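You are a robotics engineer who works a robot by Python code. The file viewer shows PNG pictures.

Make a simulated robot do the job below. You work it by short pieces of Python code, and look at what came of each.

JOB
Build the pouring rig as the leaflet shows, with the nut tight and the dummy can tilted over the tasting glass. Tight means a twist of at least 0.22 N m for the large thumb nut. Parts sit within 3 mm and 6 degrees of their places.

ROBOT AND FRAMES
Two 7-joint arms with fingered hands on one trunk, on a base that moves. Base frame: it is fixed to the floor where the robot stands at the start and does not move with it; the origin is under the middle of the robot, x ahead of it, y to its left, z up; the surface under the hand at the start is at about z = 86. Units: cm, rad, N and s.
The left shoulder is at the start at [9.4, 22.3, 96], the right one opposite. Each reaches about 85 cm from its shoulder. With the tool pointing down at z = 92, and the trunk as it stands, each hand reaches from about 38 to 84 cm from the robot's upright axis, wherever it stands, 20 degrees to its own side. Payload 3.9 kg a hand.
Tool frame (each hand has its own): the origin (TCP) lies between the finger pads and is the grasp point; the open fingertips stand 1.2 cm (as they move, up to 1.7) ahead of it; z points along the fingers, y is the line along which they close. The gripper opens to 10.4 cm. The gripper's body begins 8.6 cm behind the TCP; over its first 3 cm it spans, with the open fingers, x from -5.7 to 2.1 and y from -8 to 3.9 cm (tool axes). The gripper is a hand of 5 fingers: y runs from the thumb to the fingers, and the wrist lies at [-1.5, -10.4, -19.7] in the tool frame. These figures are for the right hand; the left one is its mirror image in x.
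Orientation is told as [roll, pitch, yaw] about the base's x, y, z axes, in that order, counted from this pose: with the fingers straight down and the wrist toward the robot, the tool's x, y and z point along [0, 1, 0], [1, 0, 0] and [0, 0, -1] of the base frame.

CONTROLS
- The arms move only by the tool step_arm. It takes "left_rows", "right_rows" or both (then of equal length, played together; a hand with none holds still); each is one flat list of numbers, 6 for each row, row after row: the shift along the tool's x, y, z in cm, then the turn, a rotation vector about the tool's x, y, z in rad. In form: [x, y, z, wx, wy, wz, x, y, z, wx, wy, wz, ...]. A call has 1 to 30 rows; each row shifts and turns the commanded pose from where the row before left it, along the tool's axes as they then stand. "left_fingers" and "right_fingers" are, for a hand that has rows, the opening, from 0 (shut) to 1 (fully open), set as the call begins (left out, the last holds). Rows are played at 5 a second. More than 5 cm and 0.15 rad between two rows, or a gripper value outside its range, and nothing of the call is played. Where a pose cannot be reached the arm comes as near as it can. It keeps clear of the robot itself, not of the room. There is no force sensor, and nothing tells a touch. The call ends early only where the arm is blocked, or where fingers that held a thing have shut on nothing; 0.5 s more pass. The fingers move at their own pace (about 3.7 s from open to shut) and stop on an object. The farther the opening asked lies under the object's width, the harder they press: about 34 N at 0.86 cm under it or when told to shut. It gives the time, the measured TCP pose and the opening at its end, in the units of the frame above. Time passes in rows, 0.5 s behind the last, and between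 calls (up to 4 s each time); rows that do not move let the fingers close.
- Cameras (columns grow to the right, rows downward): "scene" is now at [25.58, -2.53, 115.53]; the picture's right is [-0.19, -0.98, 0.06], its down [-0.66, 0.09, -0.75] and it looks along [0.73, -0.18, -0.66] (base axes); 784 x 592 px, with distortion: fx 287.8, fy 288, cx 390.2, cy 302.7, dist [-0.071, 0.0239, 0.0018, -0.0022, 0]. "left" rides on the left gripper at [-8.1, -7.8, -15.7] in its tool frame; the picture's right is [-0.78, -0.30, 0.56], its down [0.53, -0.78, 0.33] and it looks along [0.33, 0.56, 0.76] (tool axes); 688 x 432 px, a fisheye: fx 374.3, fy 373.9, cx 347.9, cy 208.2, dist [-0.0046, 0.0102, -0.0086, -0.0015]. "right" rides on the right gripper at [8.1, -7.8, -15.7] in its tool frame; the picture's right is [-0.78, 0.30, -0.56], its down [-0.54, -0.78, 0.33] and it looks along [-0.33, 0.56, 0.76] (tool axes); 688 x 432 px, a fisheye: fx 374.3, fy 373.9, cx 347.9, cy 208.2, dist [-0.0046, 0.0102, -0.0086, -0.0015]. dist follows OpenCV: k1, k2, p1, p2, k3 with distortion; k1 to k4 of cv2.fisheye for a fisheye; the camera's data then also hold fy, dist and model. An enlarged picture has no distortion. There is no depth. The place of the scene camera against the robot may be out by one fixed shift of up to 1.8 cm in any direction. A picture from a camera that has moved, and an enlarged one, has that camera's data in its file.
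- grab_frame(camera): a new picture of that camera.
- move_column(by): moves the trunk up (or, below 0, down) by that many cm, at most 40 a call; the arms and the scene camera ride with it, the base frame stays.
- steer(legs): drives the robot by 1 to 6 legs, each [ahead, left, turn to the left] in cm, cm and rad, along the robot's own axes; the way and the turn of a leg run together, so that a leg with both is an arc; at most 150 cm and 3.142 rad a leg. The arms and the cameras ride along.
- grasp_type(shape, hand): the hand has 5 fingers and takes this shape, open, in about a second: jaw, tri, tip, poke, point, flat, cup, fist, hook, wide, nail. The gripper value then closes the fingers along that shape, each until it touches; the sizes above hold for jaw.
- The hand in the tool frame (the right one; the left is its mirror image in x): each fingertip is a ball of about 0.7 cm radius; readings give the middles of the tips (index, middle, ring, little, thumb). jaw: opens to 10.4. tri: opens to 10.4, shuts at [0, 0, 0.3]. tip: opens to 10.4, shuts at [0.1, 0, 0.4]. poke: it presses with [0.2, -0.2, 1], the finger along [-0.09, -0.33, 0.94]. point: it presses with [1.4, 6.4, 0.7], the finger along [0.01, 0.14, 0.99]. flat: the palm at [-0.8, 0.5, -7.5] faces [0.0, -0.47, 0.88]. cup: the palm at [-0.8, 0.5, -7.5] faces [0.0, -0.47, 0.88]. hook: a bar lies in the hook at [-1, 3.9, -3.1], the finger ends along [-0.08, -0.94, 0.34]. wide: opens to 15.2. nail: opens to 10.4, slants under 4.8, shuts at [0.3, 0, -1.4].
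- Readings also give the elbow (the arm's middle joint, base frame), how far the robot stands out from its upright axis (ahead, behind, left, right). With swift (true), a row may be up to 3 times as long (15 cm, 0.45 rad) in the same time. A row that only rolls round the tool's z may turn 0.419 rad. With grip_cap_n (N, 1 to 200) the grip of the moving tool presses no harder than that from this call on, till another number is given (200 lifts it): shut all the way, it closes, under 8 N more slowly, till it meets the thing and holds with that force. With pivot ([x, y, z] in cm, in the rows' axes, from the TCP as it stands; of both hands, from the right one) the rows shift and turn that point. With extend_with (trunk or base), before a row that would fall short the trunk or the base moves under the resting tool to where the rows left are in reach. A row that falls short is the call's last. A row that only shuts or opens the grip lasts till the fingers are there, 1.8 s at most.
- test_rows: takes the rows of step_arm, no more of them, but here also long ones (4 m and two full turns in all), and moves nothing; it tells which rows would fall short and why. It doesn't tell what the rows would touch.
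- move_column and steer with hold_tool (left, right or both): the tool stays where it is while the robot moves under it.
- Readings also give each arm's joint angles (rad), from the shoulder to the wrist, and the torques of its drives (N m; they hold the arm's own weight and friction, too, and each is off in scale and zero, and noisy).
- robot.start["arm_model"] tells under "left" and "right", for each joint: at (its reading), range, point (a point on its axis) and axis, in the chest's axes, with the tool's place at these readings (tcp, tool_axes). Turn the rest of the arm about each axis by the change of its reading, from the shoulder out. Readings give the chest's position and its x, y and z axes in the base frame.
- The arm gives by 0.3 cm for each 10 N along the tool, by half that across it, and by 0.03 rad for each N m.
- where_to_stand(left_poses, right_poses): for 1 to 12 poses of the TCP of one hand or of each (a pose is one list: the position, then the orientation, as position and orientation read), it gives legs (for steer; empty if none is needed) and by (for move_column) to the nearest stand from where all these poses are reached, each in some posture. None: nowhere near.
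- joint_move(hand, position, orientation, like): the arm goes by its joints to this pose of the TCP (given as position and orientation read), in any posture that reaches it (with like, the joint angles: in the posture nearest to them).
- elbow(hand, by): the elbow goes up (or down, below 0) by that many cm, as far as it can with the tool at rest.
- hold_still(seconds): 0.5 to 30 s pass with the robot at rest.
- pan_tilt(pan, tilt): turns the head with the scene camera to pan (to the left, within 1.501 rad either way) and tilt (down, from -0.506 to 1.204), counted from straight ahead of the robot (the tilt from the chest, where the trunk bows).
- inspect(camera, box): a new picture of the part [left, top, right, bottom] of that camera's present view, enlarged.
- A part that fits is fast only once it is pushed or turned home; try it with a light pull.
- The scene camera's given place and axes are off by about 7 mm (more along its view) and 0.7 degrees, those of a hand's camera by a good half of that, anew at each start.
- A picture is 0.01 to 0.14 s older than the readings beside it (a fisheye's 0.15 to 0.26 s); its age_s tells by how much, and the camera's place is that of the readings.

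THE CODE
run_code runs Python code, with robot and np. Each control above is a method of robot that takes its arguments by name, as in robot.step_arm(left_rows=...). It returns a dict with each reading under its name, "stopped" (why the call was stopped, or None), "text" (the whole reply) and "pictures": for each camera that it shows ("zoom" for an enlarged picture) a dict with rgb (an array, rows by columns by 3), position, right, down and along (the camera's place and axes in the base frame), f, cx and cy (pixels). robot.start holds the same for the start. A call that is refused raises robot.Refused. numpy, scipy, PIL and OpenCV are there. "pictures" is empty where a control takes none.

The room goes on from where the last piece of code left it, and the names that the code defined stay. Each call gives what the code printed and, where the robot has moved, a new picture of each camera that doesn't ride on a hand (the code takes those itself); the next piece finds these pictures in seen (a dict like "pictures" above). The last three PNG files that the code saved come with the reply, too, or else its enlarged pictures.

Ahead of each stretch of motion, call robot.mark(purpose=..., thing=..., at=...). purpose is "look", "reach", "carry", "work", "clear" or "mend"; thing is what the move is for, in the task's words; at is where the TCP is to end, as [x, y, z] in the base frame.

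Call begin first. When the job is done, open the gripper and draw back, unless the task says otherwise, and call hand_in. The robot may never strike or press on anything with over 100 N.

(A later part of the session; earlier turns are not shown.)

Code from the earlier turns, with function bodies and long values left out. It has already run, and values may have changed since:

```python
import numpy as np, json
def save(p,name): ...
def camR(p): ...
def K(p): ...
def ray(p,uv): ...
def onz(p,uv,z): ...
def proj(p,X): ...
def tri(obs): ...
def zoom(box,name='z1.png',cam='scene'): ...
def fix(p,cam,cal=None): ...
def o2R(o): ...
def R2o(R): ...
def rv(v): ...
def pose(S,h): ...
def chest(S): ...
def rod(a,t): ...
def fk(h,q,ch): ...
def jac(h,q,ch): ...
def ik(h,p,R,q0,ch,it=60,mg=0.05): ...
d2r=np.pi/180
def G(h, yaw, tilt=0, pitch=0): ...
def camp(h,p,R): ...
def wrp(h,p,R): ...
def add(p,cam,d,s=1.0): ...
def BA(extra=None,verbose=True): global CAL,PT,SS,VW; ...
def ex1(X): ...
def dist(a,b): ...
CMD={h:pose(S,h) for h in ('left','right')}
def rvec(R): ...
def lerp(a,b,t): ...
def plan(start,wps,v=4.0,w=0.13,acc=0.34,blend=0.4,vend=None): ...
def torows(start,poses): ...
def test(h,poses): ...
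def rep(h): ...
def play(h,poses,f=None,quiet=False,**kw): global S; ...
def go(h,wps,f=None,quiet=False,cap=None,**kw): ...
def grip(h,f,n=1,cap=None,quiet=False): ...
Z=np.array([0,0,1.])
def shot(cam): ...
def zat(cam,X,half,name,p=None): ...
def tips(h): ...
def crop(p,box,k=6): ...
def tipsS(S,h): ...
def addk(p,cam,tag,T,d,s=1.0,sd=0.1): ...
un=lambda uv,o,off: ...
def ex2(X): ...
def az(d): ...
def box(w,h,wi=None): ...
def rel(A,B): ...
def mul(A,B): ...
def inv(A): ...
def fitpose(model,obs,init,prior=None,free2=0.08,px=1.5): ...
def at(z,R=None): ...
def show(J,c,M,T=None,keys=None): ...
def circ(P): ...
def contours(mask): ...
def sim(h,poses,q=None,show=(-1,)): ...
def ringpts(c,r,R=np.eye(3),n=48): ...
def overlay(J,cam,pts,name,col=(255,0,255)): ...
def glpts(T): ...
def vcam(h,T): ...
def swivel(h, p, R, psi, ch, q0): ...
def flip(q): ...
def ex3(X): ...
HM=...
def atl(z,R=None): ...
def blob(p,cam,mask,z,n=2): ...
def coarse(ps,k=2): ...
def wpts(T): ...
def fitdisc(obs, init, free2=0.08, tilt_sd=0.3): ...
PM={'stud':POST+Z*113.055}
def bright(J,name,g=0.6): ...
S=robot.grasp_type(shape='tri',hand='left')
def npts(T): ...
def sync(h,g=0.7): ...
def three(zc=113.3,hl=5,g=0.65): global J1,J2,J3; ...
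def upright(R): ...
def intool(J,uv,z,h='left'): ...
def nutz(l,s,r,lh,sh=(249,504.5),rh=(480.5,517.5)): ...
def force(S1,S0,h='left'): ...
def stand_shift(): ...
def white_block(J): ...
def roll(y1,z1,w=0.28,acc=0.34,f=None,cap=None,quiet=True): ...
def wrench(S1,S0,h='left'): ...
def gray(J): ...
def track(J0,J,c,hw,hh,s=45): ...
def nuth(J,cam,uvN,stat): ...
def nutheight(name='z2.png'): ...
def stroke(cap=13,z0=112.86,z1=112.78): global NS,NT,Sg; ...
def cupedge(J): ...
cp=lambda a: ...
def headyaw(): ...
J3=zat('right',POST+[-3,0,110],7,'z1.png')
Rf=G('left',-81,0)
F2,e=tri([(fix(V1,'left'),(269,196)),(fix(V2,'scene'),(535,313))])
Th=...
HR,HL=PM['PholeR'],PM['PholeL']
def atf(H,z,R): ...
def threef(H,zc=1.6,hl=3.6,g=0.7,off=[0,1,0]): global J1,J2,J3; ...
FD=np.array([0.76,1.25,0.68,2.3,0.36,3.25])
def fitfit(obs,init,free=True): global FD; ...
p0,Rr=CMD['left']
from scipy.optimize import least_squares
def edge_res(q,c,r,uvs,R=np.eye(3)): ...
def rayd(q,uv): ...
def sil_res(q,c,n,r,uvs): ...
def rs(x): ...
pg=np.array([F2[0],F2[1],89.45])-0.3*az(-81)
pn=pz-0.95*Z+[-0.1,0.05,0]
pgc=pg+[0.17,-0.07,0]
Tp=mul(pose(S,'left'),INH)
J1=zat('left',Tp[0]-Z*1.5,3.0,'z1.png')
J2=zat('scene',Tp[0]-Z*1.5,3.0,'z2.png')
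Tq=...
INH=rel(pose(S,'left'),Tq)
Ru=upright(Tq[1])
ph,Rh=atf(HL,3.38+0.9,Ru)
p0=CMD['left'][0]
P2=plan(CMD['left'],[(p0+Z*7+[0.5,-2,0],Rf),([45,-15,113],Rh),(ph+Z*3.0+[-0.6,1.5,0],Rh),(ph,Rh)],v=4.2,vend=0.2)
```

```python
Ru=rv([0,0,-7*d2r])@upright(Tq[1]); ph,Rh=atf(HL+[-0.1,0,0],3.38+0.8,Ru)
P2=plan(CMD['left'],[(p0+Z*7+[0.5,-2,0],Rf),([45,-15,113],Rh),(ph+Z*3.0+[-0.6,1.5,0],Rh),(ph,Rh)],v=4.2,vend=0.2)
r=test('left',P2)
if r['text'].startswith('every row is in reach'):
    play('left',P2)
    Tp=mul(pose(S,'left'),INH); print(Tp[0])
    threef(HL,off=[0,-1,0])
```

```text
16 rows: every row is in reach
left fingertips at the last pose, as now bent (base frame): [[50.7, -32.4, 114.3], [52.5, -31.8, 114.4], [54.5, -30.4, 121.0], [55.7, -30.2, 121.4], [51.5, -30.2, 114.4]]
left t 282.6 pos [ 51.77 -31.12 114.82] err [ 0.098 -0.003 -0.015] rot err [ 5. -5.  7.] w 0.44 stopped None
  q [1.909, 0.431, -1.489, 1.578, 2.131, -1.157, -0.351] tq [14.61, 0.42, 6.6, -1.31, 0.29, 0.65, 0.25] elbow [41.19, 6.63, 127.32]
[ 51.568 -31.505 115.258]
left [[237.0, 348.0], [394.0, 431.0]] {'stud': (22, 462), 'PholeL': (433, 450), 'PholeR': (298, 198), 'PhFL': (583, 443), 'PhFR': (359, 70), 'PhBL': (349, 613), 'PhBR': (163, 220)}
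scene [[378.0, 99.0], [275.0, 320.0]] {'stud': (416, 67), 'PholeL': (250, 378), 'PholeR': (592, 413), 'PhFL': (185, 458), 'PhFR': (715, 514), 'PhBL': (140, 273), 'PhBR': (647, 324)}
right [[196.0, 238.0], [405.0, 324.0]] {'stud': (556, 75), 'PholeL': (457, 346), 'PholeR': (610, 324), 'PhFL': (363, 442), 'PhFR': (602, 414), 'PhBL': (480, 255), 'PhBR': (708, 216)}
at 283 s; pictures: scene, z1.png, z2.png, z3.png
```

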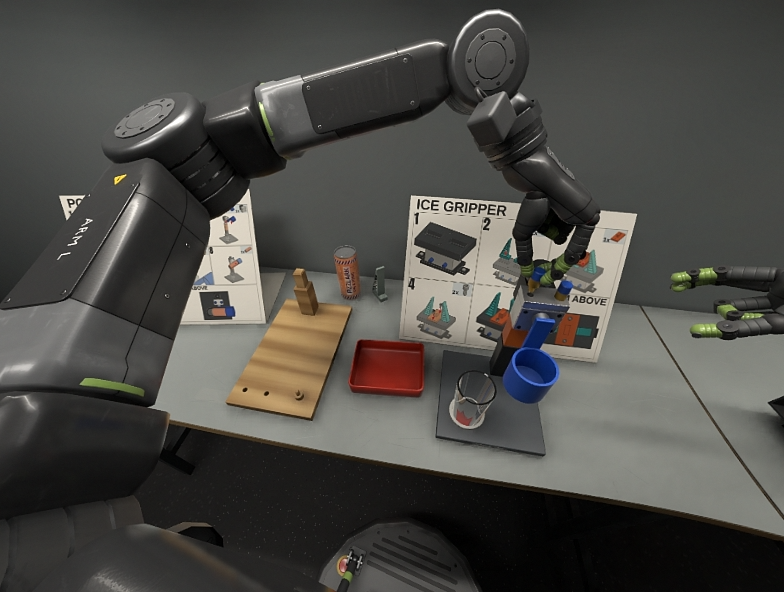

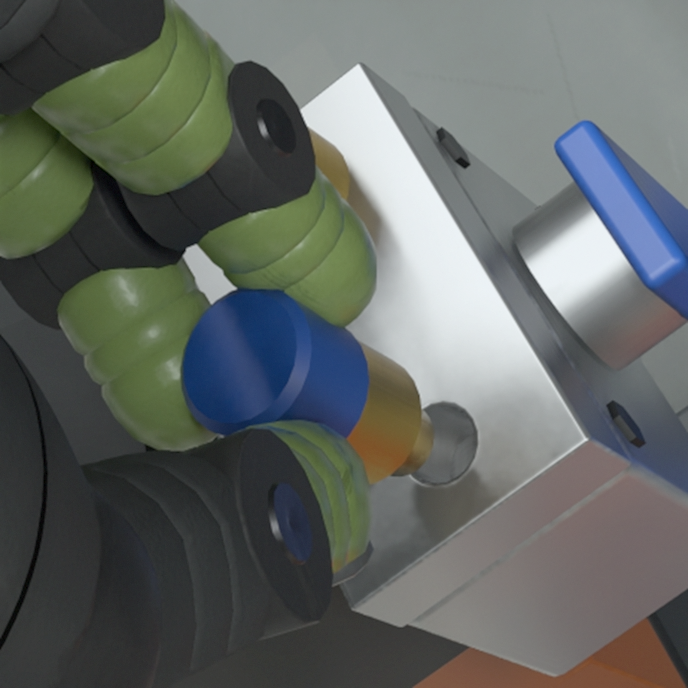

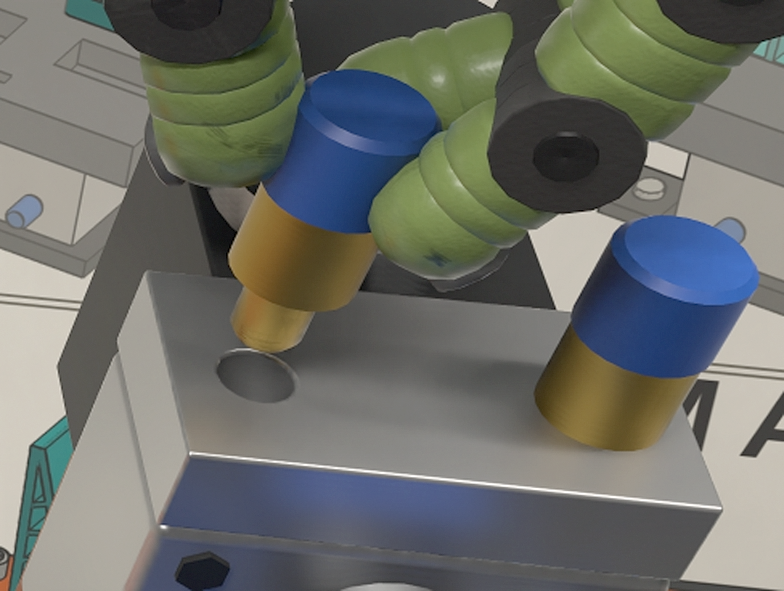

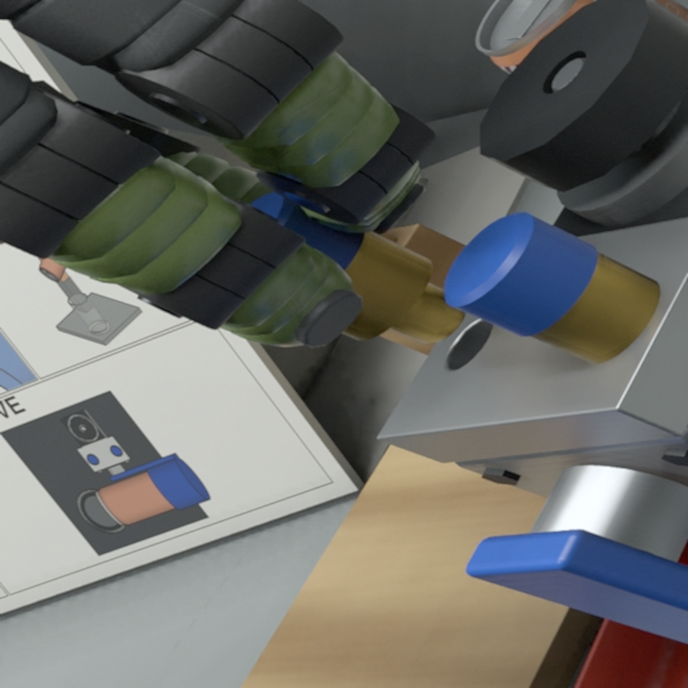

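```python
Tq=fitfit([(J1,'left',dict(top=[(181,375),(190,335),(212,304),(240,290),(190,412),(212,432)],cap=[(360,342),(369,370),(366,405),(350,437)],body=[(410,380),(420,405),(418,437),(403,462),(388,475)],tip=[(433,432),(430,455),(414,472)]),
   dict(PholeL=(438,444),PhFL=(587,439),PhFR=(360,63),PhBL=(353,609))),
 (J2,'scene',dict(c=(372,104),top=[(303,100),(439,122),(370,155),(325,140),(415,150)],cap=[(263,187),(278,210),(310,228),(345,233)],body=[(229,260),(242,289),(275,307),(310,312),(340,307)],tip=[(231,325),(243,345),(268,352),(292,348)]),
   dict(PholeL=(257,375),PhFL=(191,455),PhFR=(721,509),PhBL=(148,271))),
 (J3,'right',dict(cap=[(363,234),(358,255),(346,271)],body=[(431,264),(428,288),(408,315),(385,333),(366,340)],tip=[(463,316),(452,332),(436,341)]),
   dict(PholeL=(468,344),PhFL=(379,438),PhFR=(617,409),stud=(568,73)))],Tp,free=False)
n=Tq[1][:,2]; print('tip-HL',Tq[0]-n*3.38-HL, 'PholeL',PM['PholeL'])
print(rel(pose(S,'left'),Tq))
```

```text
fit [ 51.756 -31.489 114.978] axis [ 0.006 -0.017  1.   ] dims [0.746 1.234 0.689 2.452 0.36  3.379] rms 0.98 max 3.1 offs [-0.1   0.    0.12  0.06 -0.06  0.02  0.11 -0.04 -0.14] sd [0.012 0.009 0.01  0.004 0.005]
tip-HL [0.166 0.065 0.502] PholeL [ 51.569 -31.498 111.096]
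(array([-0.038,  0.372, -0.147]), array([[ 0.987,  0.154, -0.051],
       [ 0.157, -0.987,  0.04 ],
       [-0.045, -0.047, -0.998]]))
at 283 s; pictures: none, as the robot has not moved
```

```python
INH=rel(pose(S,'left'),Tq)
pm,Rm=pose(S,'left'); pc,Rc=CMD['left']
d=-(Tq[0]-n*3.38-HL)+Z*0.2
pt=pc+d+np.array([0.0,0,0]); print(pt,pm+d)
go('left',[(pt,Rc)],v=0.4)
Tp=mul(pose(S,'left'),INH); print('pred tip-HL',Tp[0]-Tp[1][:,2]*3.38-HL)
threef(HL,off=[0,-1,0])
```

```text
[ 51.506 -31.182 114.532] [ 51.604 -31.185 114.518]
left t 283.5 pos [ 51.46 -31.32 114.44] err [-0.046 -0.138 -0.092] rot err [ 2. -4.  6.] w 0.44 stopped None
  q [1.904, 0.435, -1.491, 1.592, 2.124, -1.148, -0.344] tq [14.02, 0.22, 6.37, -1.45, 0.19, 0.78, 0.23] elbow [41.37, 6.59, 127.31]
pred tip-HL [-0.147 -0.145  0.123]
left [[276.0, 347.0], [432.0, 428.0]] {'stud': (25, 463), 'PholeL': (435, 450), 'PholeR': (303, 199), 'PhFL': (584, 444), 'PhFR': (364, 72), 'PhBL': (352, 614), 'PhBR': (169, 221)}
scene [[375.0, 157.0], [271.0, 373.0]] {'stud': (416, 67), 'PholeL': (250, 378), 'PholeR': (593, 413), 'PhFL': (185, 458), 'PhFR': (715, 514), 'PhBL': (140, 273), 'PhBR': (647, 324)}
right [[241.0, 264.0], [441.0, 349.0]] {'stud': (556, 75), 'PholeL': (457, 346), 'PholeR': (610, 324), 'PhFL': (363, 442), 'PhFR': (602, 413), 'PhBL': (480, 255), 'PhBR': (708, 216)}
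at 284 s; pictures: scene, z1.png, z2.png, z3.png
```

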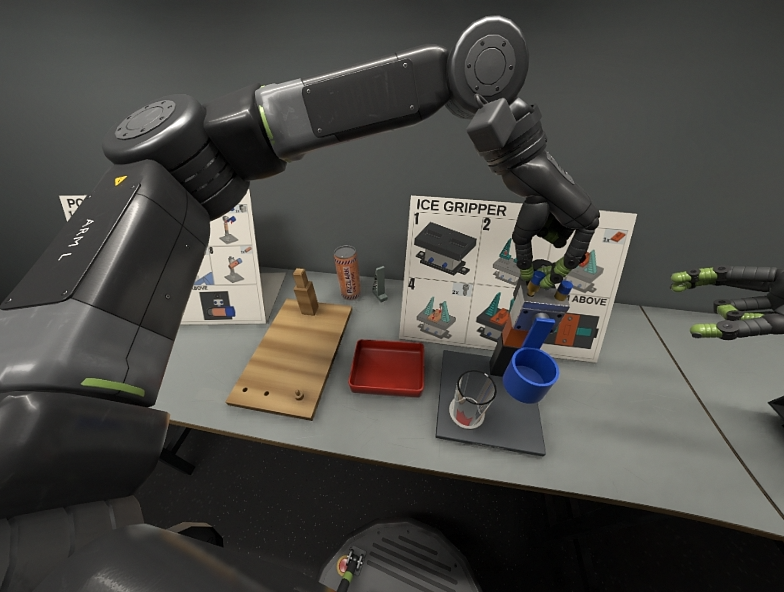

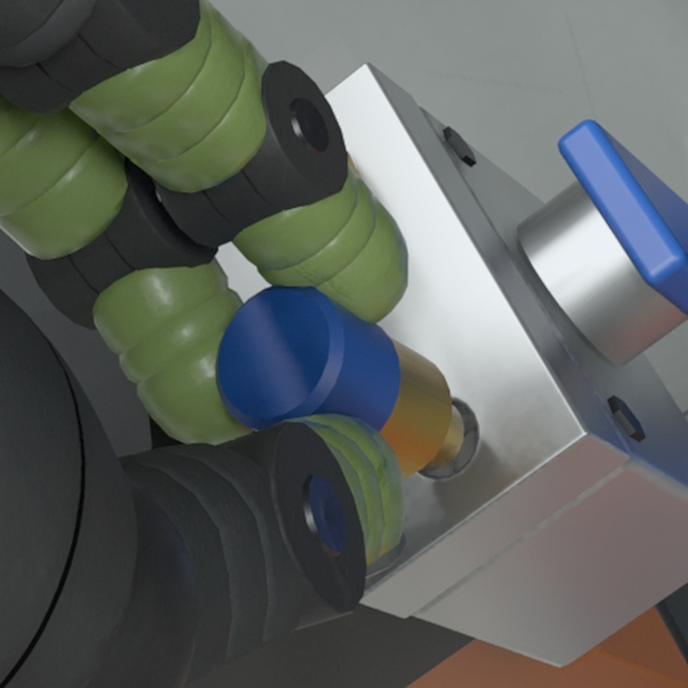

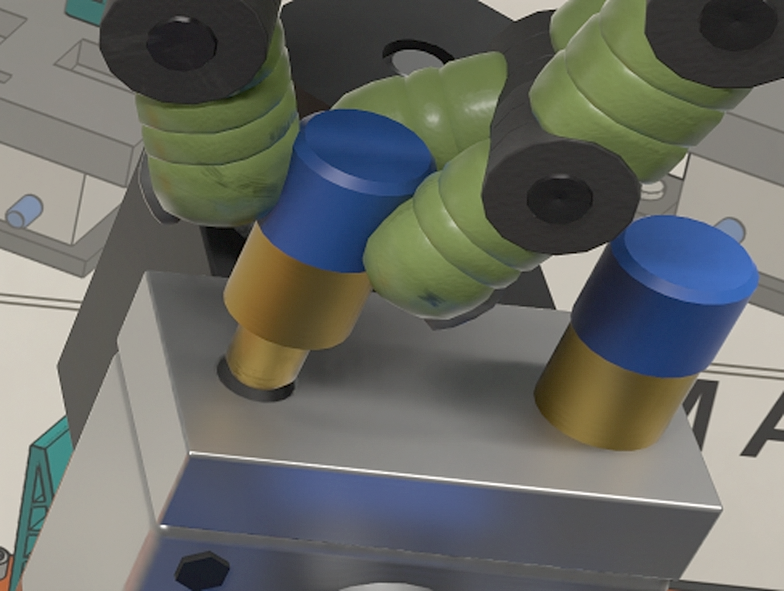

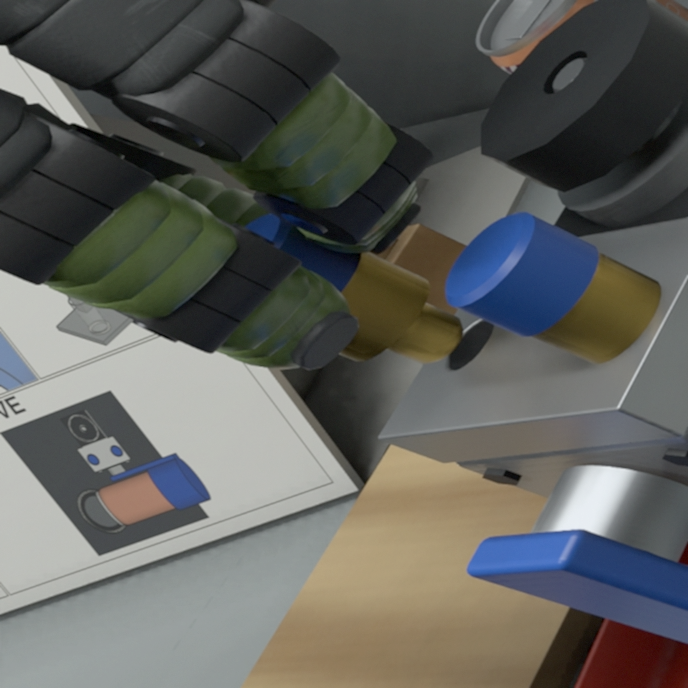

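```python
Tq=fitfit([(J1,'left',dict(top=[(216,371),(225,331),(247,300),(275,286),(225,408),(247,427)],cap=[(391,338),(400,366),(397,401),(381,432)],body=[(441,375),(451,400),(449,432),(434,457),(419,470)],tip=[(464,427),(460,450),(444,467)]),
   dict(PholeL=(439,437),PhFL=(583,433),PhFR=(366,63),PhBL=(357,601))),
 (J2,'scene',dict(c=(366,144),top=[(297,140),(432,162),(364,195),(319,180),(409,190)],cap=[(258,225),(273,248),(305,266),(340,271)],body=[(224,297),(237,326),(270,344),(305,349),(335,345)],tip=[(226,362),(238,382),(263,389),(287,385)]),
   dict(PholeL=(257,375),PhFL=(191,455),PhFR=(721,509),PhBL=(148,271))),
 (J3,'right',dict(cap=[(360,254),(354,275),(342,291)],body=[(429,283),(425,307),(405,335),(382,353),(363,360)],tip=[(461,335),(450,352),(433,361)]),
   dict(PholeL=(469,344),PhFL=(380,438),PhFR=(618,409),stud=(568,73)))],Tp,free=False)
n=Tq[1][:,2]; print('tip-HL',Tq[0]-n*3.38-HL)
print(rel(pose(S,'left'),Tq))
```

```text
fit [ 51.459 -31.465 114.74 ] axis [ 0.001 -0.014  1.   ] dims [0.746 1.234 0.689 2.452 0.36  3.38 ] rms 1.33 max 4.1 offs [-0.04 -0.12 -0.02  0.12 -0.1  -0.08  0.11 -0.1  -0.09] sd [0.012 0.009 0.01  0.004 0.005]
tip-HL [-0.113  0.08   0.264]
(array([-0.024,  0.153, -0.295]), array([[ 0.986,  0.154, -0.058],
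       [ 0.157, -0.987,  0.04 ],
       [-0.051, -0.048, -0.998]]))
at 284 s; pictures: none, as the robot has not moved
```

```python
S_free=S
pc,Rc=CMD['left']
p1=pc+[0.09,-0.07,0]
play('left',[(p1-Z*0.1,Rc),(p1-Z*0.2,Rc),(p1-Z*0.35,Rc),(p1-Z*0.5,Rc)],grip_cap_n=20)
print(wrench(S,S_free))
Tp=(Tq[0]+[0.1,-0.07,-0.5],Tq[1])
threef(HL,off=[0,-1,0])
```

```text
left t 284.8 pos [ 51.61 -31.28 114.02] err [ 0.014 -0.028 -0.012] rot err [ 2. -4.  6.] w 0.27 stopped None
  q [1.895, 0.436, -1.492, 1.593, 2.117, -1.143, -0.347] tq [14.0, 0.67, 6.23, -1.06, 0.2, 0.6, 0.19] elbow [41.23, 6.89, 127.15]
(array([-0.39,  0.77, -0.15, -0.01, -0.01, -0.04]), np.float64(0.08))
left [[289.0, 372.0], [442.0, 452.0]] {'stud': (27, 464), 'PholeL': (436, 450), 'PholeR': (304, 201), 'PhFL': (585, 442), 'PhFR': (366, 74), 'PhBL': (353, 614), 'PhBR': (171, 223)}
scene [[346.0, 173.0], [245.0, 385.0]] {'stud': (415, 67), 'PholeL': (249, 378), 'PholeR': (591, 413), 'PhFL': (183, 457), 'PhFR': (714, 514), 'PhBL': (138, 273), 'PhBR': (646, 324)}
right [[266.0, 266.0], [464.0, 349.0]] {'stud': (558, 72), 'PholeL': (458, 346), 'PholeR': (613, 323), 'PhFL': (364, 443), 'PhFR': (605, 414), 'PhBL': (482, 254), 'PhBR': (712, 215)}
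at 285 s; pictures: scene, z1.png, z2.png, z3.png
```

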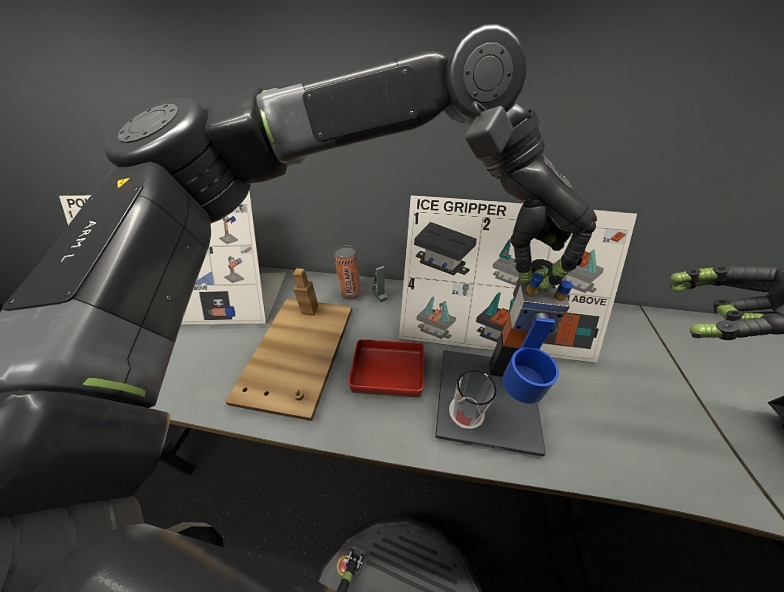

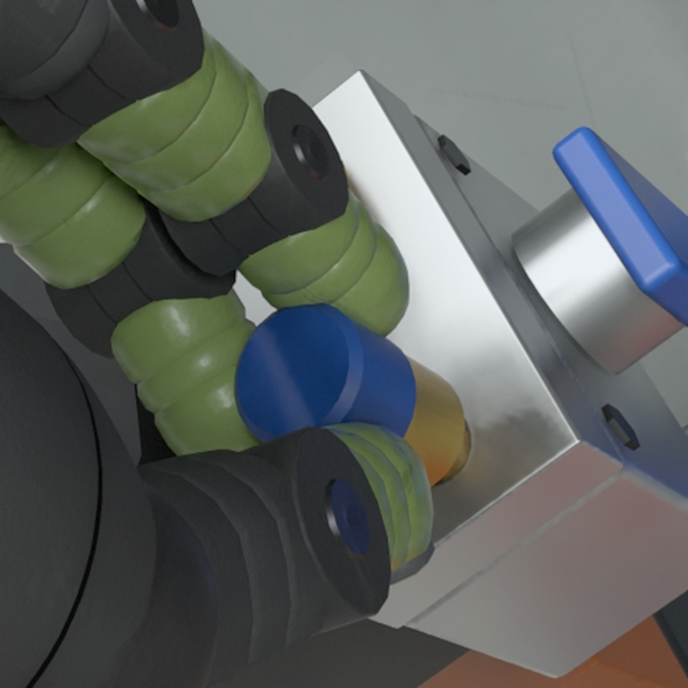

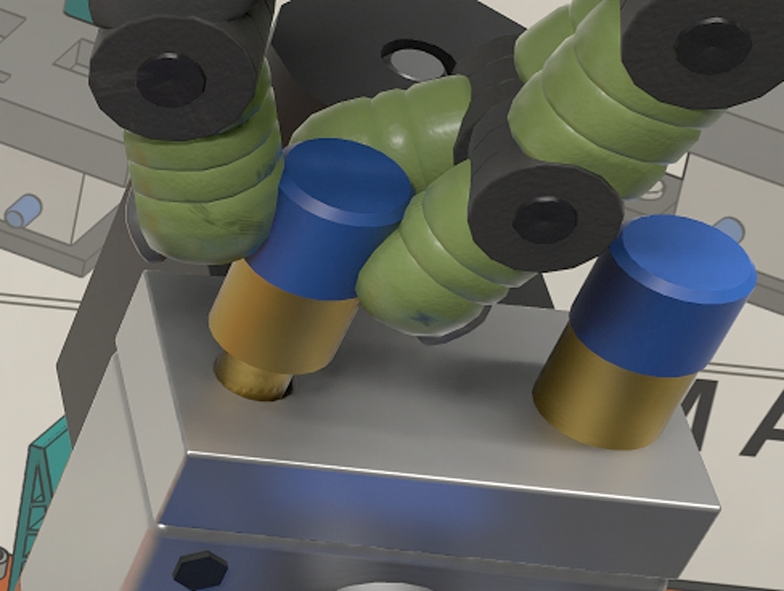

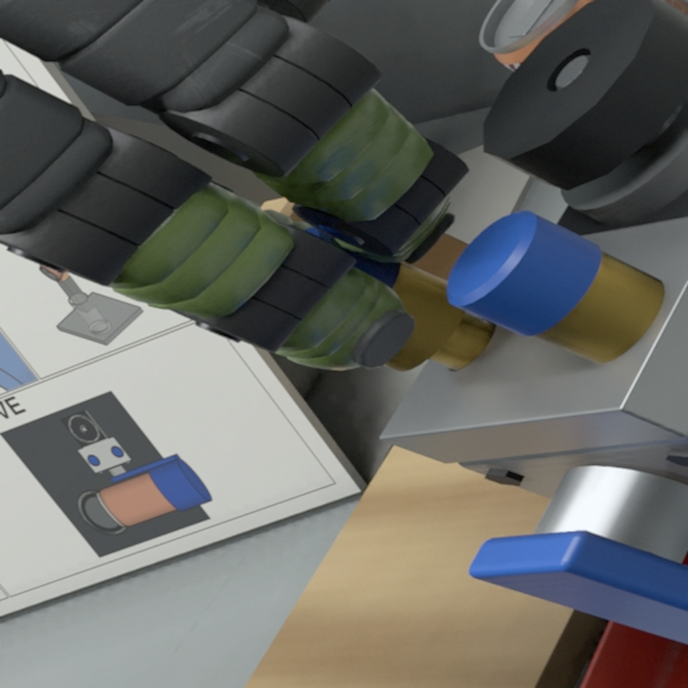

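```python
robot.mark(purpose='work',thing='second fitting (press home)',at=(p1-Z*1.25).tolist())
S_free=S
play('left',[(p1-Z*z,Rc) for z in (0.7,0.95,1.2,1.45)],grip_cap_n=22); w,_=wrench(S,S_free); print(w)
for z in (1.7,1.95):
    if w[2]>-10:
        play('left',[(p1-Z*z,Rc)]); w,_=wrench(S,S_free); print(w)
Tp=(HL+Z*2.45,np.eye(3))
threef(HL,off=[0,-1,0])
```

```text
left t 286.1 pos [ 51.59 -31.32 113.26] err [-0.006 -0.068  0.178] rot err [ 1. -4.  6.] w 0.4 stopped None
  q [1.881, 0.44, -1.496, 1.606, 2.103, -1.127, -0.346] tq [11.53, -0.87, 4.62, -0.17, 0.3, 0.31, 0.16] elbow [41.26, 6.88, 126.84]
[-1.2  -1.79 -5.08 -0.    0.02 -0.07]
left t 286.5 pos [ 51.64 -31.29 113.11] err [ 0.044 -0.038  0.278] rot err [-0. -6. 11.] w 0.33 stopped None
  q [1.88, 0.44, -1.497, 1.607, 2.1, -1.126, -0.342] tq [10.74, -2.08, 3.9, 0.7, 0.39, 0.38, 0.3] elbow [41.31, 6.88, 126.52]
[-2.19 -3.85 -7.7   0.01 -0.01  0.09]
left t 287.0 pos [ 51.63 -31.29 113.09] err [ 0.034 -0.038  0.508] rot err [-3. -5.  7.] w 0.34 stopped None
  q [1.878, 0.442, -1.496, 1.609, 2.1, -1.122, -0.344] tq [9.61, -1.71, 2.96, 0.66, -0.02, 0.05, 0.11] elbow [41.33, 7.29, 126.63]
[ -1.02  -2.97 -10.05   0.01  -0.01  -0.05]
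left [[324.0, 393.0], [475.0, 471.0]] {'stud': (33, 466), 'PholeL': (441, 453), 'PholeR': (315, 208), 'PhFL': (587, 445), 'PhFR': (377, 82), 'PhBL': (356, 616), 'PhBR': (185, 231)}
scene [[317.0, 226.0], [222.0, 432.0]] {'stud': (410, 74), 'PholeL': (244, 384), 'PholeR': (586, 419), 'PhFL': (179, 463), 'PhFR': (708, 519), 'PhBL': (134, 279), 'PhBR': (640, 330)}
right [[308.0, 286.0], [499.0, 367.0]] {'stud': (556, 73), 'PholeL': (455, 348), 'PholeR': (612, 325), 'PhFL': (361, 446), 'PhFR': (605, 416), 'PhBL': (478, 256), 'PhBR': (711, 216)}
at 287 s; pictures: scene, z1.png, z2.png, z3.png
```

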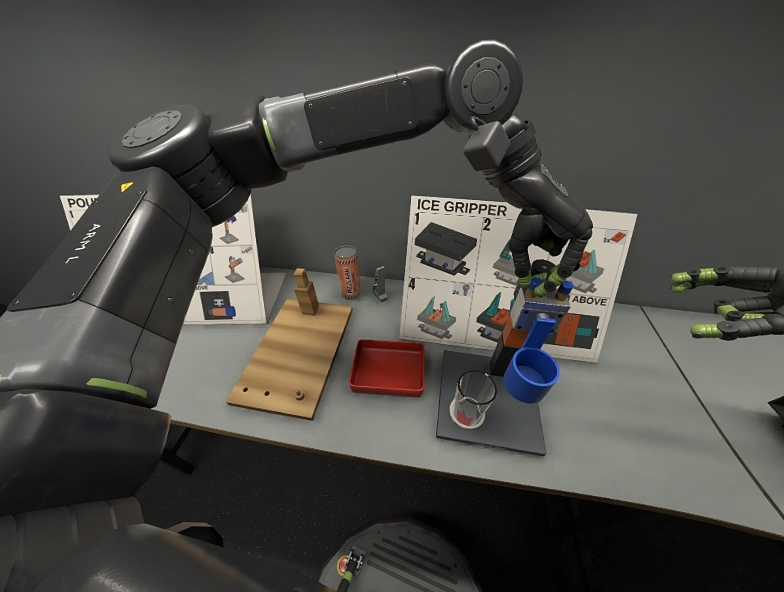

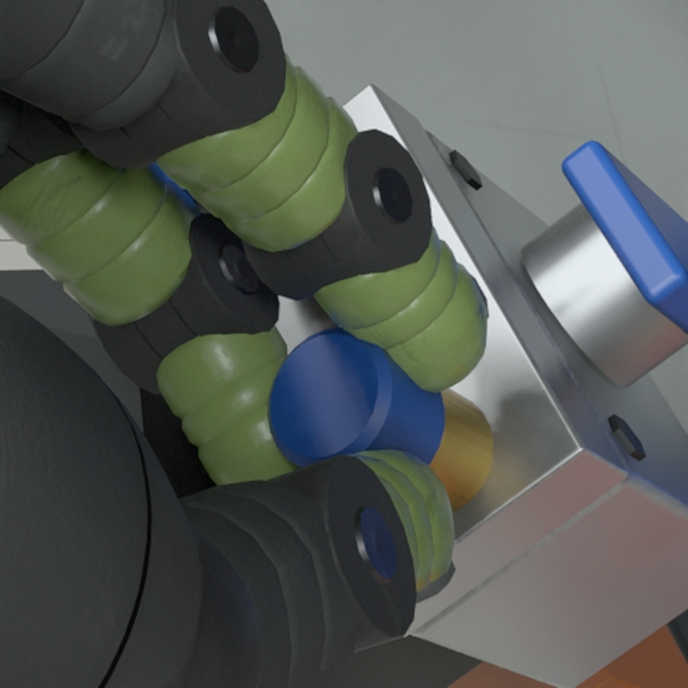

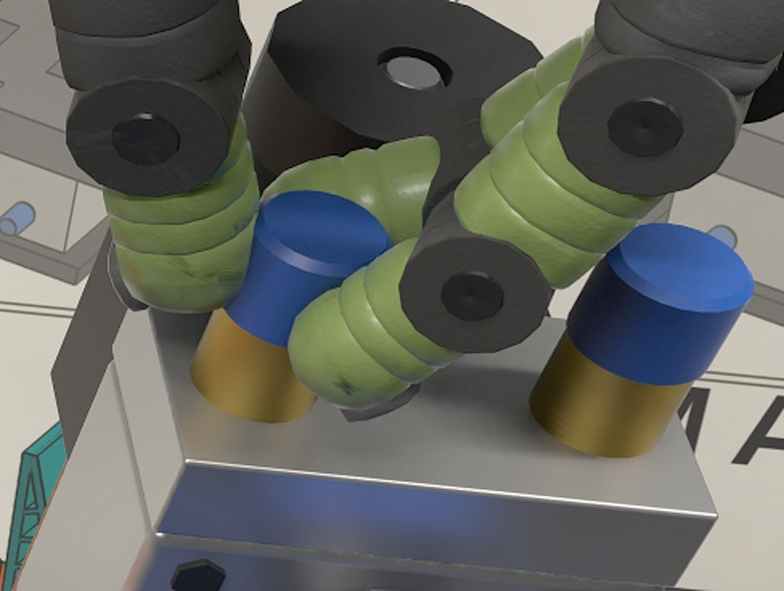

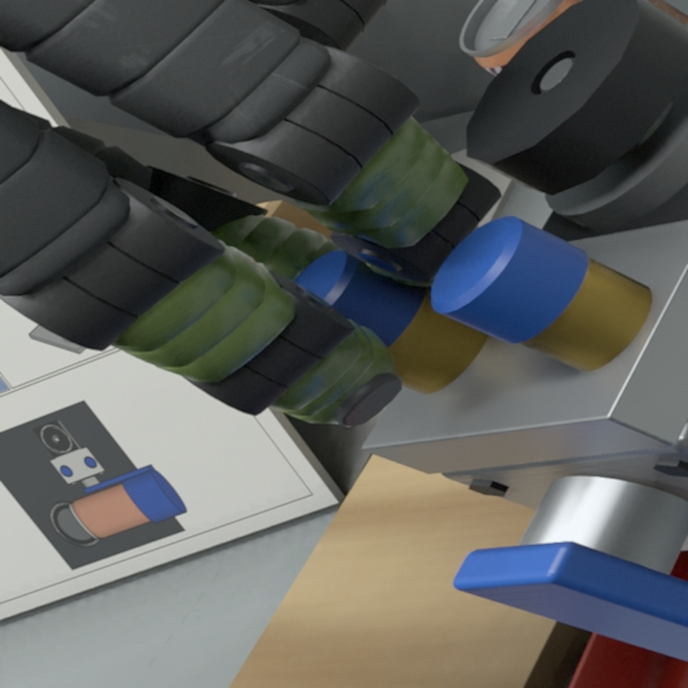

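```python
robot.mark(purpose='work',thing='second fitting (light pull to check the fit)',at=(p1-Z*0.85).tolist())
play('left',[(p1-Z*z,Rc) for z in (1.5,1.1,0.85,0.85)]); print(wrench(S,S_free))
def tri2(obs):
    A=np.zeros((3,3)); b=np.zeros(3)
    for J,c,uv in obs:
        q=fix(J,c); d=rayd(q,uv); M=np.eye(3)-np.outer(d,d); A+=M; b+=M@q['position']
    X=np.linalg.solve(A,b); return X,[np.round(proj(fix(J,c),X)-uv,1).tolist() for J,c,uv in obs]
print('mid knuckle',tri2([(J1,'left',(235,268)),(J3,'right',(382,258))]))
print('idx knuckle',tri2([(J1,'left',(392,195)),(J2,'scene',(472,293))]))
print(tips('left').round(2),S['left_fingertips'])
threef(HL,off=[0,-1,0])
```

```text
left t 287.8 pos [ 51.58 -31.13 113.21] err [-0.016  0.122 -0.472] rot err [ 8. -2.  5.] w 0.32 stopped None
  q [1.881, 0.44, -1.492, 1.607, 2.1, -1.136, -0.339] tq [17.14, -0.44, 9.62, -1.23, 1.0, 1.66, 0.42] elbow [41.12, 7.07, 126.49]
(array([-1.35, -2.64,  7.34,  0.02, -0.02,  0.1 ]), np.float64(0.08))
mid knuckle (array([ 52.081, -33.279, 113.697]), [[3.5, -1.2], [0.5, -2.7]])
idx knuckle (array([ 49.931, -32.772, 114.24 ]), [[-2.5, -2.7], [-3.6, 1.5]])
[[ 50.51 -32.02 112.86]
 [ 52.59 -31.63 112.83]
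 [ 54.35 -30.33 119.5 ]
 [ 55.65 -30.24 119.99]
 [ 51.58 -30.19 112.95]] [[-1.08, 0.84, 0.43], [1.01, 0.53, 0.33], [2.42, -0.56, -6.46], [3.7, -0.59, -7.02], [0.05, -0.94, 0.24]]
left [[326.0, 392.0], [475.0, 468.0]] {'stud': (33, 465), 'PholeL': (442, 451), 'PholeR': (314, 205), 'PhFL': (589, 442), 'PhFR': (376, 79), 'PhBL': (357, 614), 'PhBR': (182, 228)}
scene [[317.0, 222.0], [221.0, 429.0]] {'stud': (410, 69), 'PholeL': (243, 381), 'PholeR': (587, 416), 'PhFL': (178, 461), 'PhFR': (710, 517), 'PhBL': (133, 275), 'PhBR': (641, 327)}
right [[306.0, 286.0], [499.0, 366.0]] {'stud': (555, 71), 'PholeL': (454, 347), 'PholeR': (611, 325), 'PhFL': (360, 445), 'PhFR': (603, 417), 'PhBL': (477, 254), 'PhBR': (711, 215)}
at 288 s; pictures: scene, z1.png, z2.png, z3.png
```

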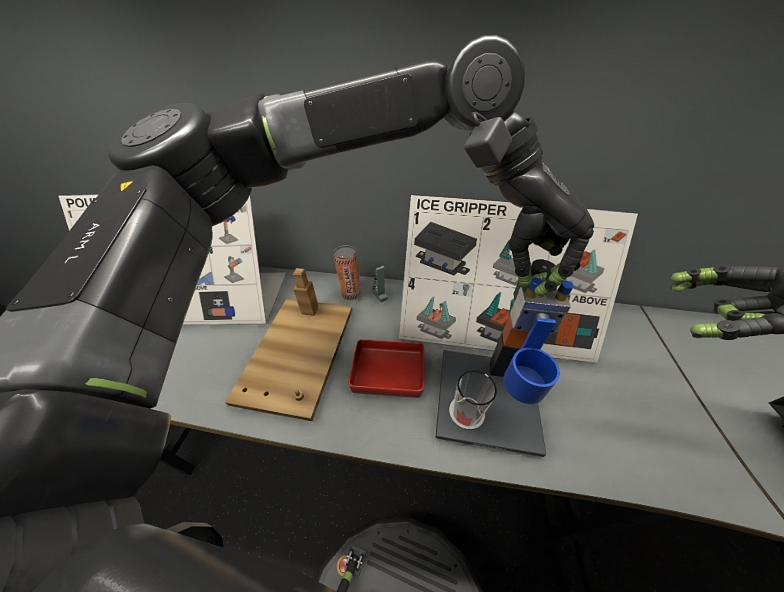

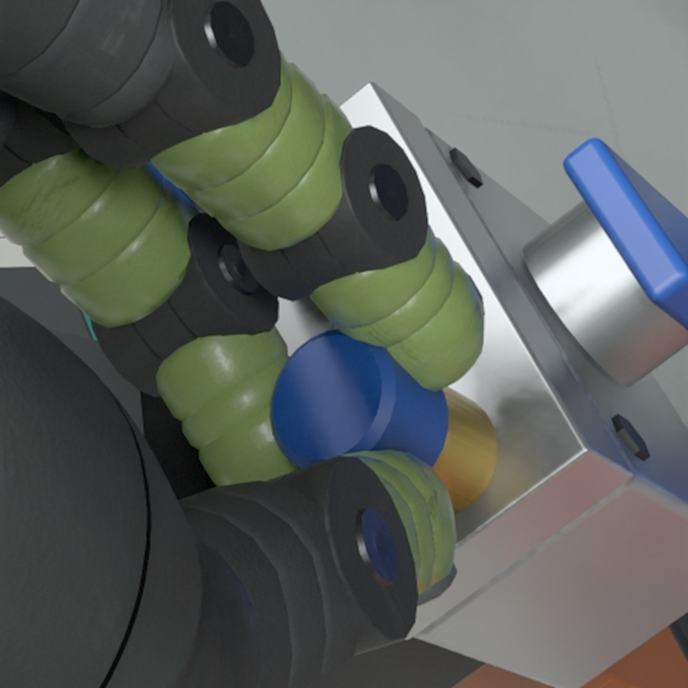

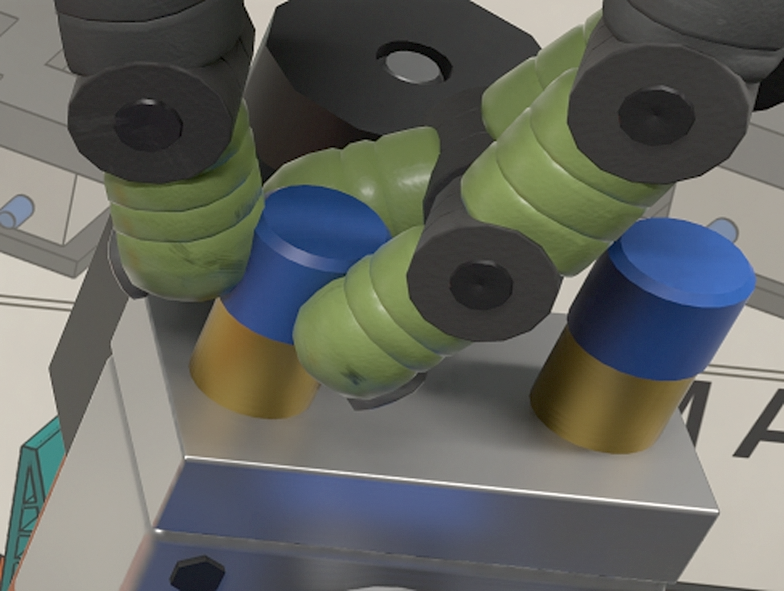

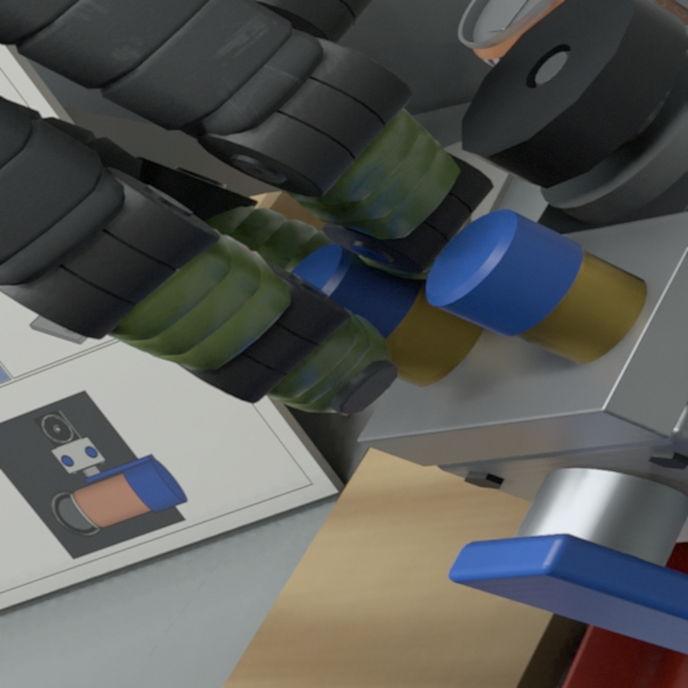

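```python
print(Th[0],np.round(Th[1],3)); print({k:np.round(v,2).tolist() for k,v in HM.items()}); print({k:np.round(v,2).tolist() for k,v in PM.items()})
Ks=zat('scene',[46.5,-34.2,104.5],8.0,'z1.png')
pl=shot('left'); pr=shot('right')
Kl=zat('left',[46.5,-34.2,104.5],8.0,'z2.png'); Kr=zat('right',[46.5,-34.2,104.5],8.0,'z3.png')
for J,c in ((Ks,'scene'),(Kl,'left'),(Kr,'right')):
    show(J,c,PM,None,list(PM))
```

```text
[ 55.633 -32.735 110.953] [[ 0.987 -0.163  0.006]
 [ 0.163  0.987  0.002]
 [-0.006 -0.001  1.   ]]
{'hFL': [-5.32, 2.84, 0.11], 'hFR': [-5.28, -2.89, 0.09], 'hBL': [-2.07, 2.89, 0.13], 'hBR': [-2.06, -2.93, 0.14], 'holeL': [-3.81, 1.88, 0.12], 'holeR': [-3.8, -1.92, 0.13], 'bBL': [1.99, 1.99, 0.02], 'bBR': [2.01, -1.98, 0.02], 'qBL': [1.06, 1.08, 0.01], 'qBR': [1.07, -1.06, 0.01], 'qFL': [-1.06, 1.05, -0.01], 'qFR': [-1.07, -1.08, -0.01], 'nTL': [-5.37, 2.17, -1.66], 'nTR': [-5.35, -2.22, -1.66], 'nBL': [-5.35, 2.22, -4.64], 'hbFL': [-5.14, 2.81, -5.32], 'bbBR': [2.0, -1.98, -5.0]}
{'stud': [55.63, -32.75, 113.06], 'ptBL': [56.29, -31.85, 110.84], 'ptBR': [56.53, -33.41, 110.84], 'ptFR': [54.97, -33.65, 110.84], 'ptFL': [54.73, -32.09, 110.84], 'PhFL': [49.92, -30.8, 111.09], 'PhFR': [50.9, -36.45, 111.08], 'PhBL': [53.12, -30.22, 111.1], 'PhBR': [54.07, -35.96, 111.11], 'PholeL': [51.57, -31.5, 111.1], 'PholeR': [52.2, -35.25, 111.11], 'PbBL': [57.27, -30.45, 110.96], 'PbBR': [57.93, -34.37, 110.97], 'PqBL': [56.5, -31.5, 110.95], 'PqBR': [56.86, -33.6, 110.96], 'PqFL': [54.41, -31.87, 110.95], 'PqFR': [54.76, -33.97, 110.95], 'PnTL': [49.97, -31.47, 109.32], 'PnTR': [50.71, -35.8, 109.33], 'PnBL': [49.97, -31.43, 106.35], 'PhbFL': [50.07, -30.81, 105.66], 'PbbBR': [57.9, -34.38, 105.94], 'F2': [36.09, 7.72, 89.68], 'bh1': [35.32, 12.15, 87.4]}
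{'stud': (436, -202), 'ptBL': (369, -157), 'ptBR': (431, -151), 'ptFR': (442, -113), 'ptFL': (378, -120), 'PhFL': (326, -16), 'PhFR': (579, 11), 'PhBL': (304, -104), 'PhBR': (546, -79), 'PholeL': (357, -54), 'PholeR': (520, -37), 'PbBL': (316, -193), 'PbBR': (469, -179), 'PqBL': (356, -168), 'PqBR': (440, -160), 'PqFL': (371, -117), 'PqFR': (457, -108), 'PnTL': (331, 39), 'PnTR': (519, 60), 'PnBL': (293, 116), 'PhbFL': (261, 124), 'PbbBR': (404, -44), 'F2': (-1063, 438), 'bh1': (-1158, 451)}
{'stud': (-164, 450), 'ptBL': (-119, 519), 'ptBR': (-138, 464), 'ptFR': (-90, 427), 'ptFL': (-68, 482), 'PhFL': (125, 438), 'PhFR': (14, 249), 'PhBL': (4, 528), 'PhBR': (-87, 327), 'PholeL': (48, 443), 'PholeR': (-18, 315), 'PbBL': (-144, 593), 'PbBR': (-191, 452), 'PqBL': (-126, 536), 'PqBR': (-153, 461), 'PqFL': (-58, 484), 'PqFR': (-88, 410), 'PnTL': (146, 433), 'PnTR': (62, 293), 'PnBL': (196, 465), 'PhbFL': (211, 495), 'PbbBR': (-76, 493), 'F2': (3186, 3501), 'bh1': (3805, 4230)}
{'stud': (326, -22), 'ptBL': (383, -6), 'ptBR': (416, -12), 'ptFR': (391, 32), 'ptFL': (357, 38), 'PhFL': (219, 183), 'PhFR': (353, 168), 'PhBL': (284, 79), 'PhBR': (412, 57), 'PholeL': (271, 130), 'PholeR': (357, 117), 'PbBL': (374, -33), 'PbBR': (456, -51), 'PqBL': (378, -13), 'PqBR': (423, -23), 'PqFL': (344, 45), 'PqFR': (390, 37), 'PnTL': (288, 204), 'PnTR': (388, 194), 'PnBL': (371, 234), 'PhbFL': (379, 235), 'PbbBR': (562, 22), 'F2': (59, 494), 'bh1': (59, 494)}
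at 288 s; pictures: z1.png, z2.png, z3.png
```

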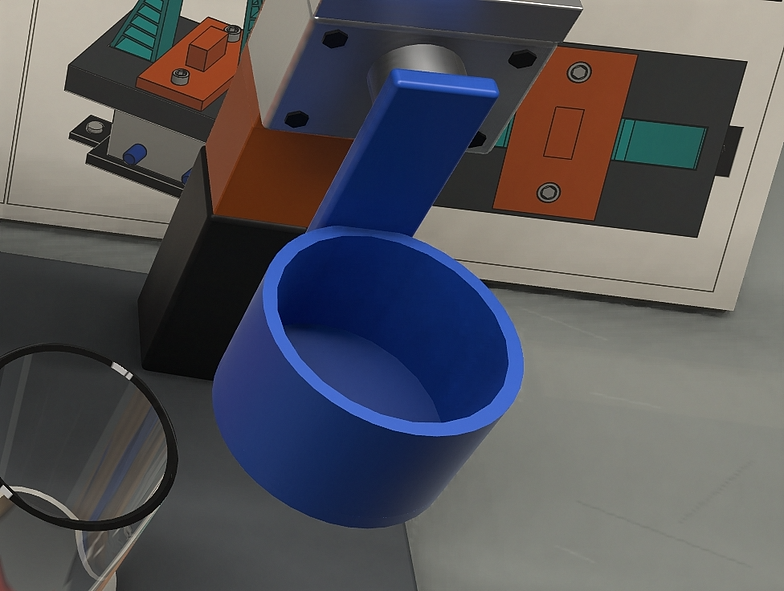

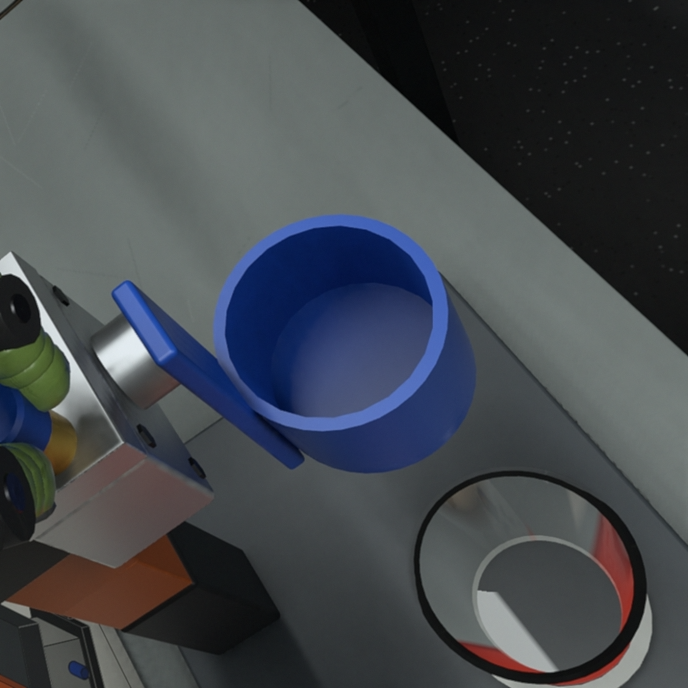

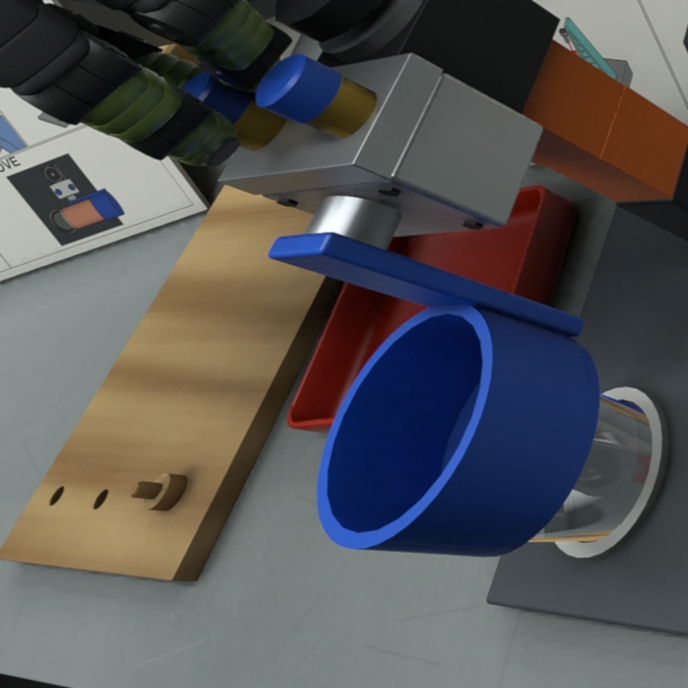

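```python
obsC=[(Ks,'scene',dict(ro=[(262,292),(275,255),(305,233),(350,225),(420,238),(480,276),(515,325),(524,365),(512,405),(480,429),(430,437),(370,425),(310,391),(273,340)],
   ri=[(277,297),(290,261),(325,240),(370,237),(430,255),(480,295),(505,345),(500,395),(465,419),(420,422),(360,404),(310,370),(285,330)],
   bo=[(213,395),(225,440),(260,485),(310,515),(360,528),(405,524)],fl=[(300,329),(340,332),(385,349),(420,378),(438,410)]),dict(PnTL=(335,39),PnTR=(522,59),PnBL=(297,119),PhFR=(582,8))),
 (Kl,'left',dict(ro=[(215,335),(228,280),(270,234),(335,215),(400,231),(438,275),(448,315),(430,375),(385,415),(325,431),(265,417),(228,378)],
   ri=[(226,335),(238,285),(277,243),(335,226),(392,242),(425,280),(433,315),(418,365),(378,402),(325,417),(272,405),(238,372)],
   bo=[(476,375),(465,418),(425,457),(370,472),(325,466)],fl=[(272,365),(285,325),(320,295),(370,283),(410,290)]),dict(PhFL=(124,442),PhFR=(12,252),PnTL=(146,436),PnTR=(61,295),PnBL=(196,469))),
 (Kr,'right',dict(ro=[(317,495),(328,435),(365,368),(415,319),(458,305),(485,322),(493,365),(478,430),(440,495),(395,538),(355,549),(326,532)],
   ri=[(328,490),(338,437),(372,375),(418,327),(452,315),(475,330),(481,367),(468,425),(433,483),(392,523),(360,534),(336,521)],
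   bo=[(599,390),(593,440),(565,500),(525,545),(497,555),(590,352)]),dict(PhFL=(220,180),PhFR=(355,164),PnTL=(288,202),PnTR=(390,191)))]
def rsC(x):
    R=rv(np.r_[x[3:5],0]); c=x[:3]; n=R[:,2]; r=[]
    C=dict(ro=(x[5],0),ri=(x[6],0),bo=(x[5],-x[7]),fl=(x[6],-x[8]))
    for j,(J,cam,cs,st) in enumerate(obsC):
        q=fix(J,cam); q['position']=q['position']-x[9+3*j:12+3*j]
        for k,uv in cs.items(): r+=list(np.array(edge_res(q,c+n*C[k][1],C[k][0],uv,R))/2)
        for k,uv in st.items(): r+=list((proj(q,PM[k])-uv)/1.2)
    return r+list(x[9:]/0.08)
s=least_squares(rsC,np.r_[44.9,-34.5,103.5,0,0,3.25,2.85,4.5,4.2,np.zeros(9)]); xC=s.x; print(xC.round(3),np.sqrt(np.mean(s.fun**2)),abs(s.fun).max())
CUP=xC[:3].copy(); RC=rv(np.r_[xC[3:5],0]); print('axis',RC[:,2],'in head',Th[1].T@(CUP-Th[0]))
def tri3(obs):
    A=np.zeros((3,3)); b=np.zeros(3); qs=[]
    for j,uv in obs:
        q=fix(obsC[j][0],obsC[j][1]); q['position']=q['position']-xC[9+3*j:12+3*j]; qs.append(q); d=rayd(q,uv); M=np.eye(3)-np.outer(d,d); A+=M; b+=M@q['position']
    X=np.linalg.solve(A,b); return X.round(2),(Th[1].T@(X-Th[0])).round(2),[np.round(proj(q,X)-uv,1).tolist() for q,(j,uv) in zip(qs,obs)]
print('plate top FL',tri3([(0,(396,80)),(1,(173,352)),(2,(273,254))]))
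print('plate top FR',tri3([(0,(497,92)),(1,(128,283)),(2,(324,251))]))
print('plate top BR',tri3([(0,(493,79)),(1,(113,293)),(2,(331,235))]))
print('bolt BR',tri3([(0,(474,139)),(2,(472,223))]))
print('bolt TR',tri3([(0,(522,59)),(1,(61,295)),(2,(390,191))]))
print('bolt TL',tri3([(0,(335,39)),(1,(146,436)),(2,(288,202))]))
print('bolt BL',tri3([(0,(297,119)),(1,(196,469))]))
print('blk bot FR',tri3([(0,(489,152)),(2,(503,228))]))
print('blk mid FR',tri3([(0,(557,42)),(2,(391,178))]))
Lz=zoom([150,205,262,330],'z1.png')
Ls=zat('right',[49.8,-33.7,107.3],3.5,'z2.png')
```

```text
[ 45.742 -34.447 104.113  -0.009  -0.004   3.061   2.693   4.742   4.233   0.034  -0.074   0.033   0.033   0.082   0.03    0.061  -0.063   0.043] 0.6727712924099495 3.092033249658665
axis [-0.004  0.009  1.   ] in head [-9.995 -0.07  -6.904]
plate top FL (array([ 48.6 , -32.81, 109.63]), array([-6.94,  1.07, -1.36]), [[1.5, 2.0], [-0.3, 1.5], [-1.0, -0.8]])
plate top FR (array([ 48.95, -35.01, 109.65]), array([-6.96, -1.15, -1.35]), [[-0.4, 1.6], [-1.0, -0.1], [-0.6, -0.6]])
plate top BR (array([ 49.36, -34.94, 109.68]), array([-6.54, -1.15, -1.32]), [[0.0, 1.0], [-0.1, -0.1], [-0.3, -0.8]])
bolt BR (array([ 50.73, -35.79, 106.28]), array([-5.3 , -2.21, -4.71]), [[-0.3, -1.6], [0.4, 1.3]])
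bolt TR (array([ 50.71, -35.81, 109.34]), array([-5.34, -2.23, -1.65]), [[1.1, -0.4], [0.2, 1.0], [-0.1, 0.5]])
bolt TL (array([ 49.95, -31.47, 109.34]), array([-5.39,  2.18, -1.65]), [[-0.1, -0.7], [0.3, -0.1], [0.2, 0.3]])
bolt BL (array([ 50.01, -31.48, 106.17]), array([-5.32,  2.16, -4.81]), [[-0.4, 0.0], [-0.2, -0.3]])
blk bot FR (array([ 50.9 , -36.4 , 105.68]), array([-5.23, -2.83, -5.31]), [[0.2, 1.2], [-0.3, -1.0]])
blk mid FR (array([ 50.96, -36.37, 109.88]), array([-5.2 , -2.83, -1.11]), [[-0.0, -0.1], [0.0, 0.1]])
at 288 s; pictures: z1.png, z2.png
```

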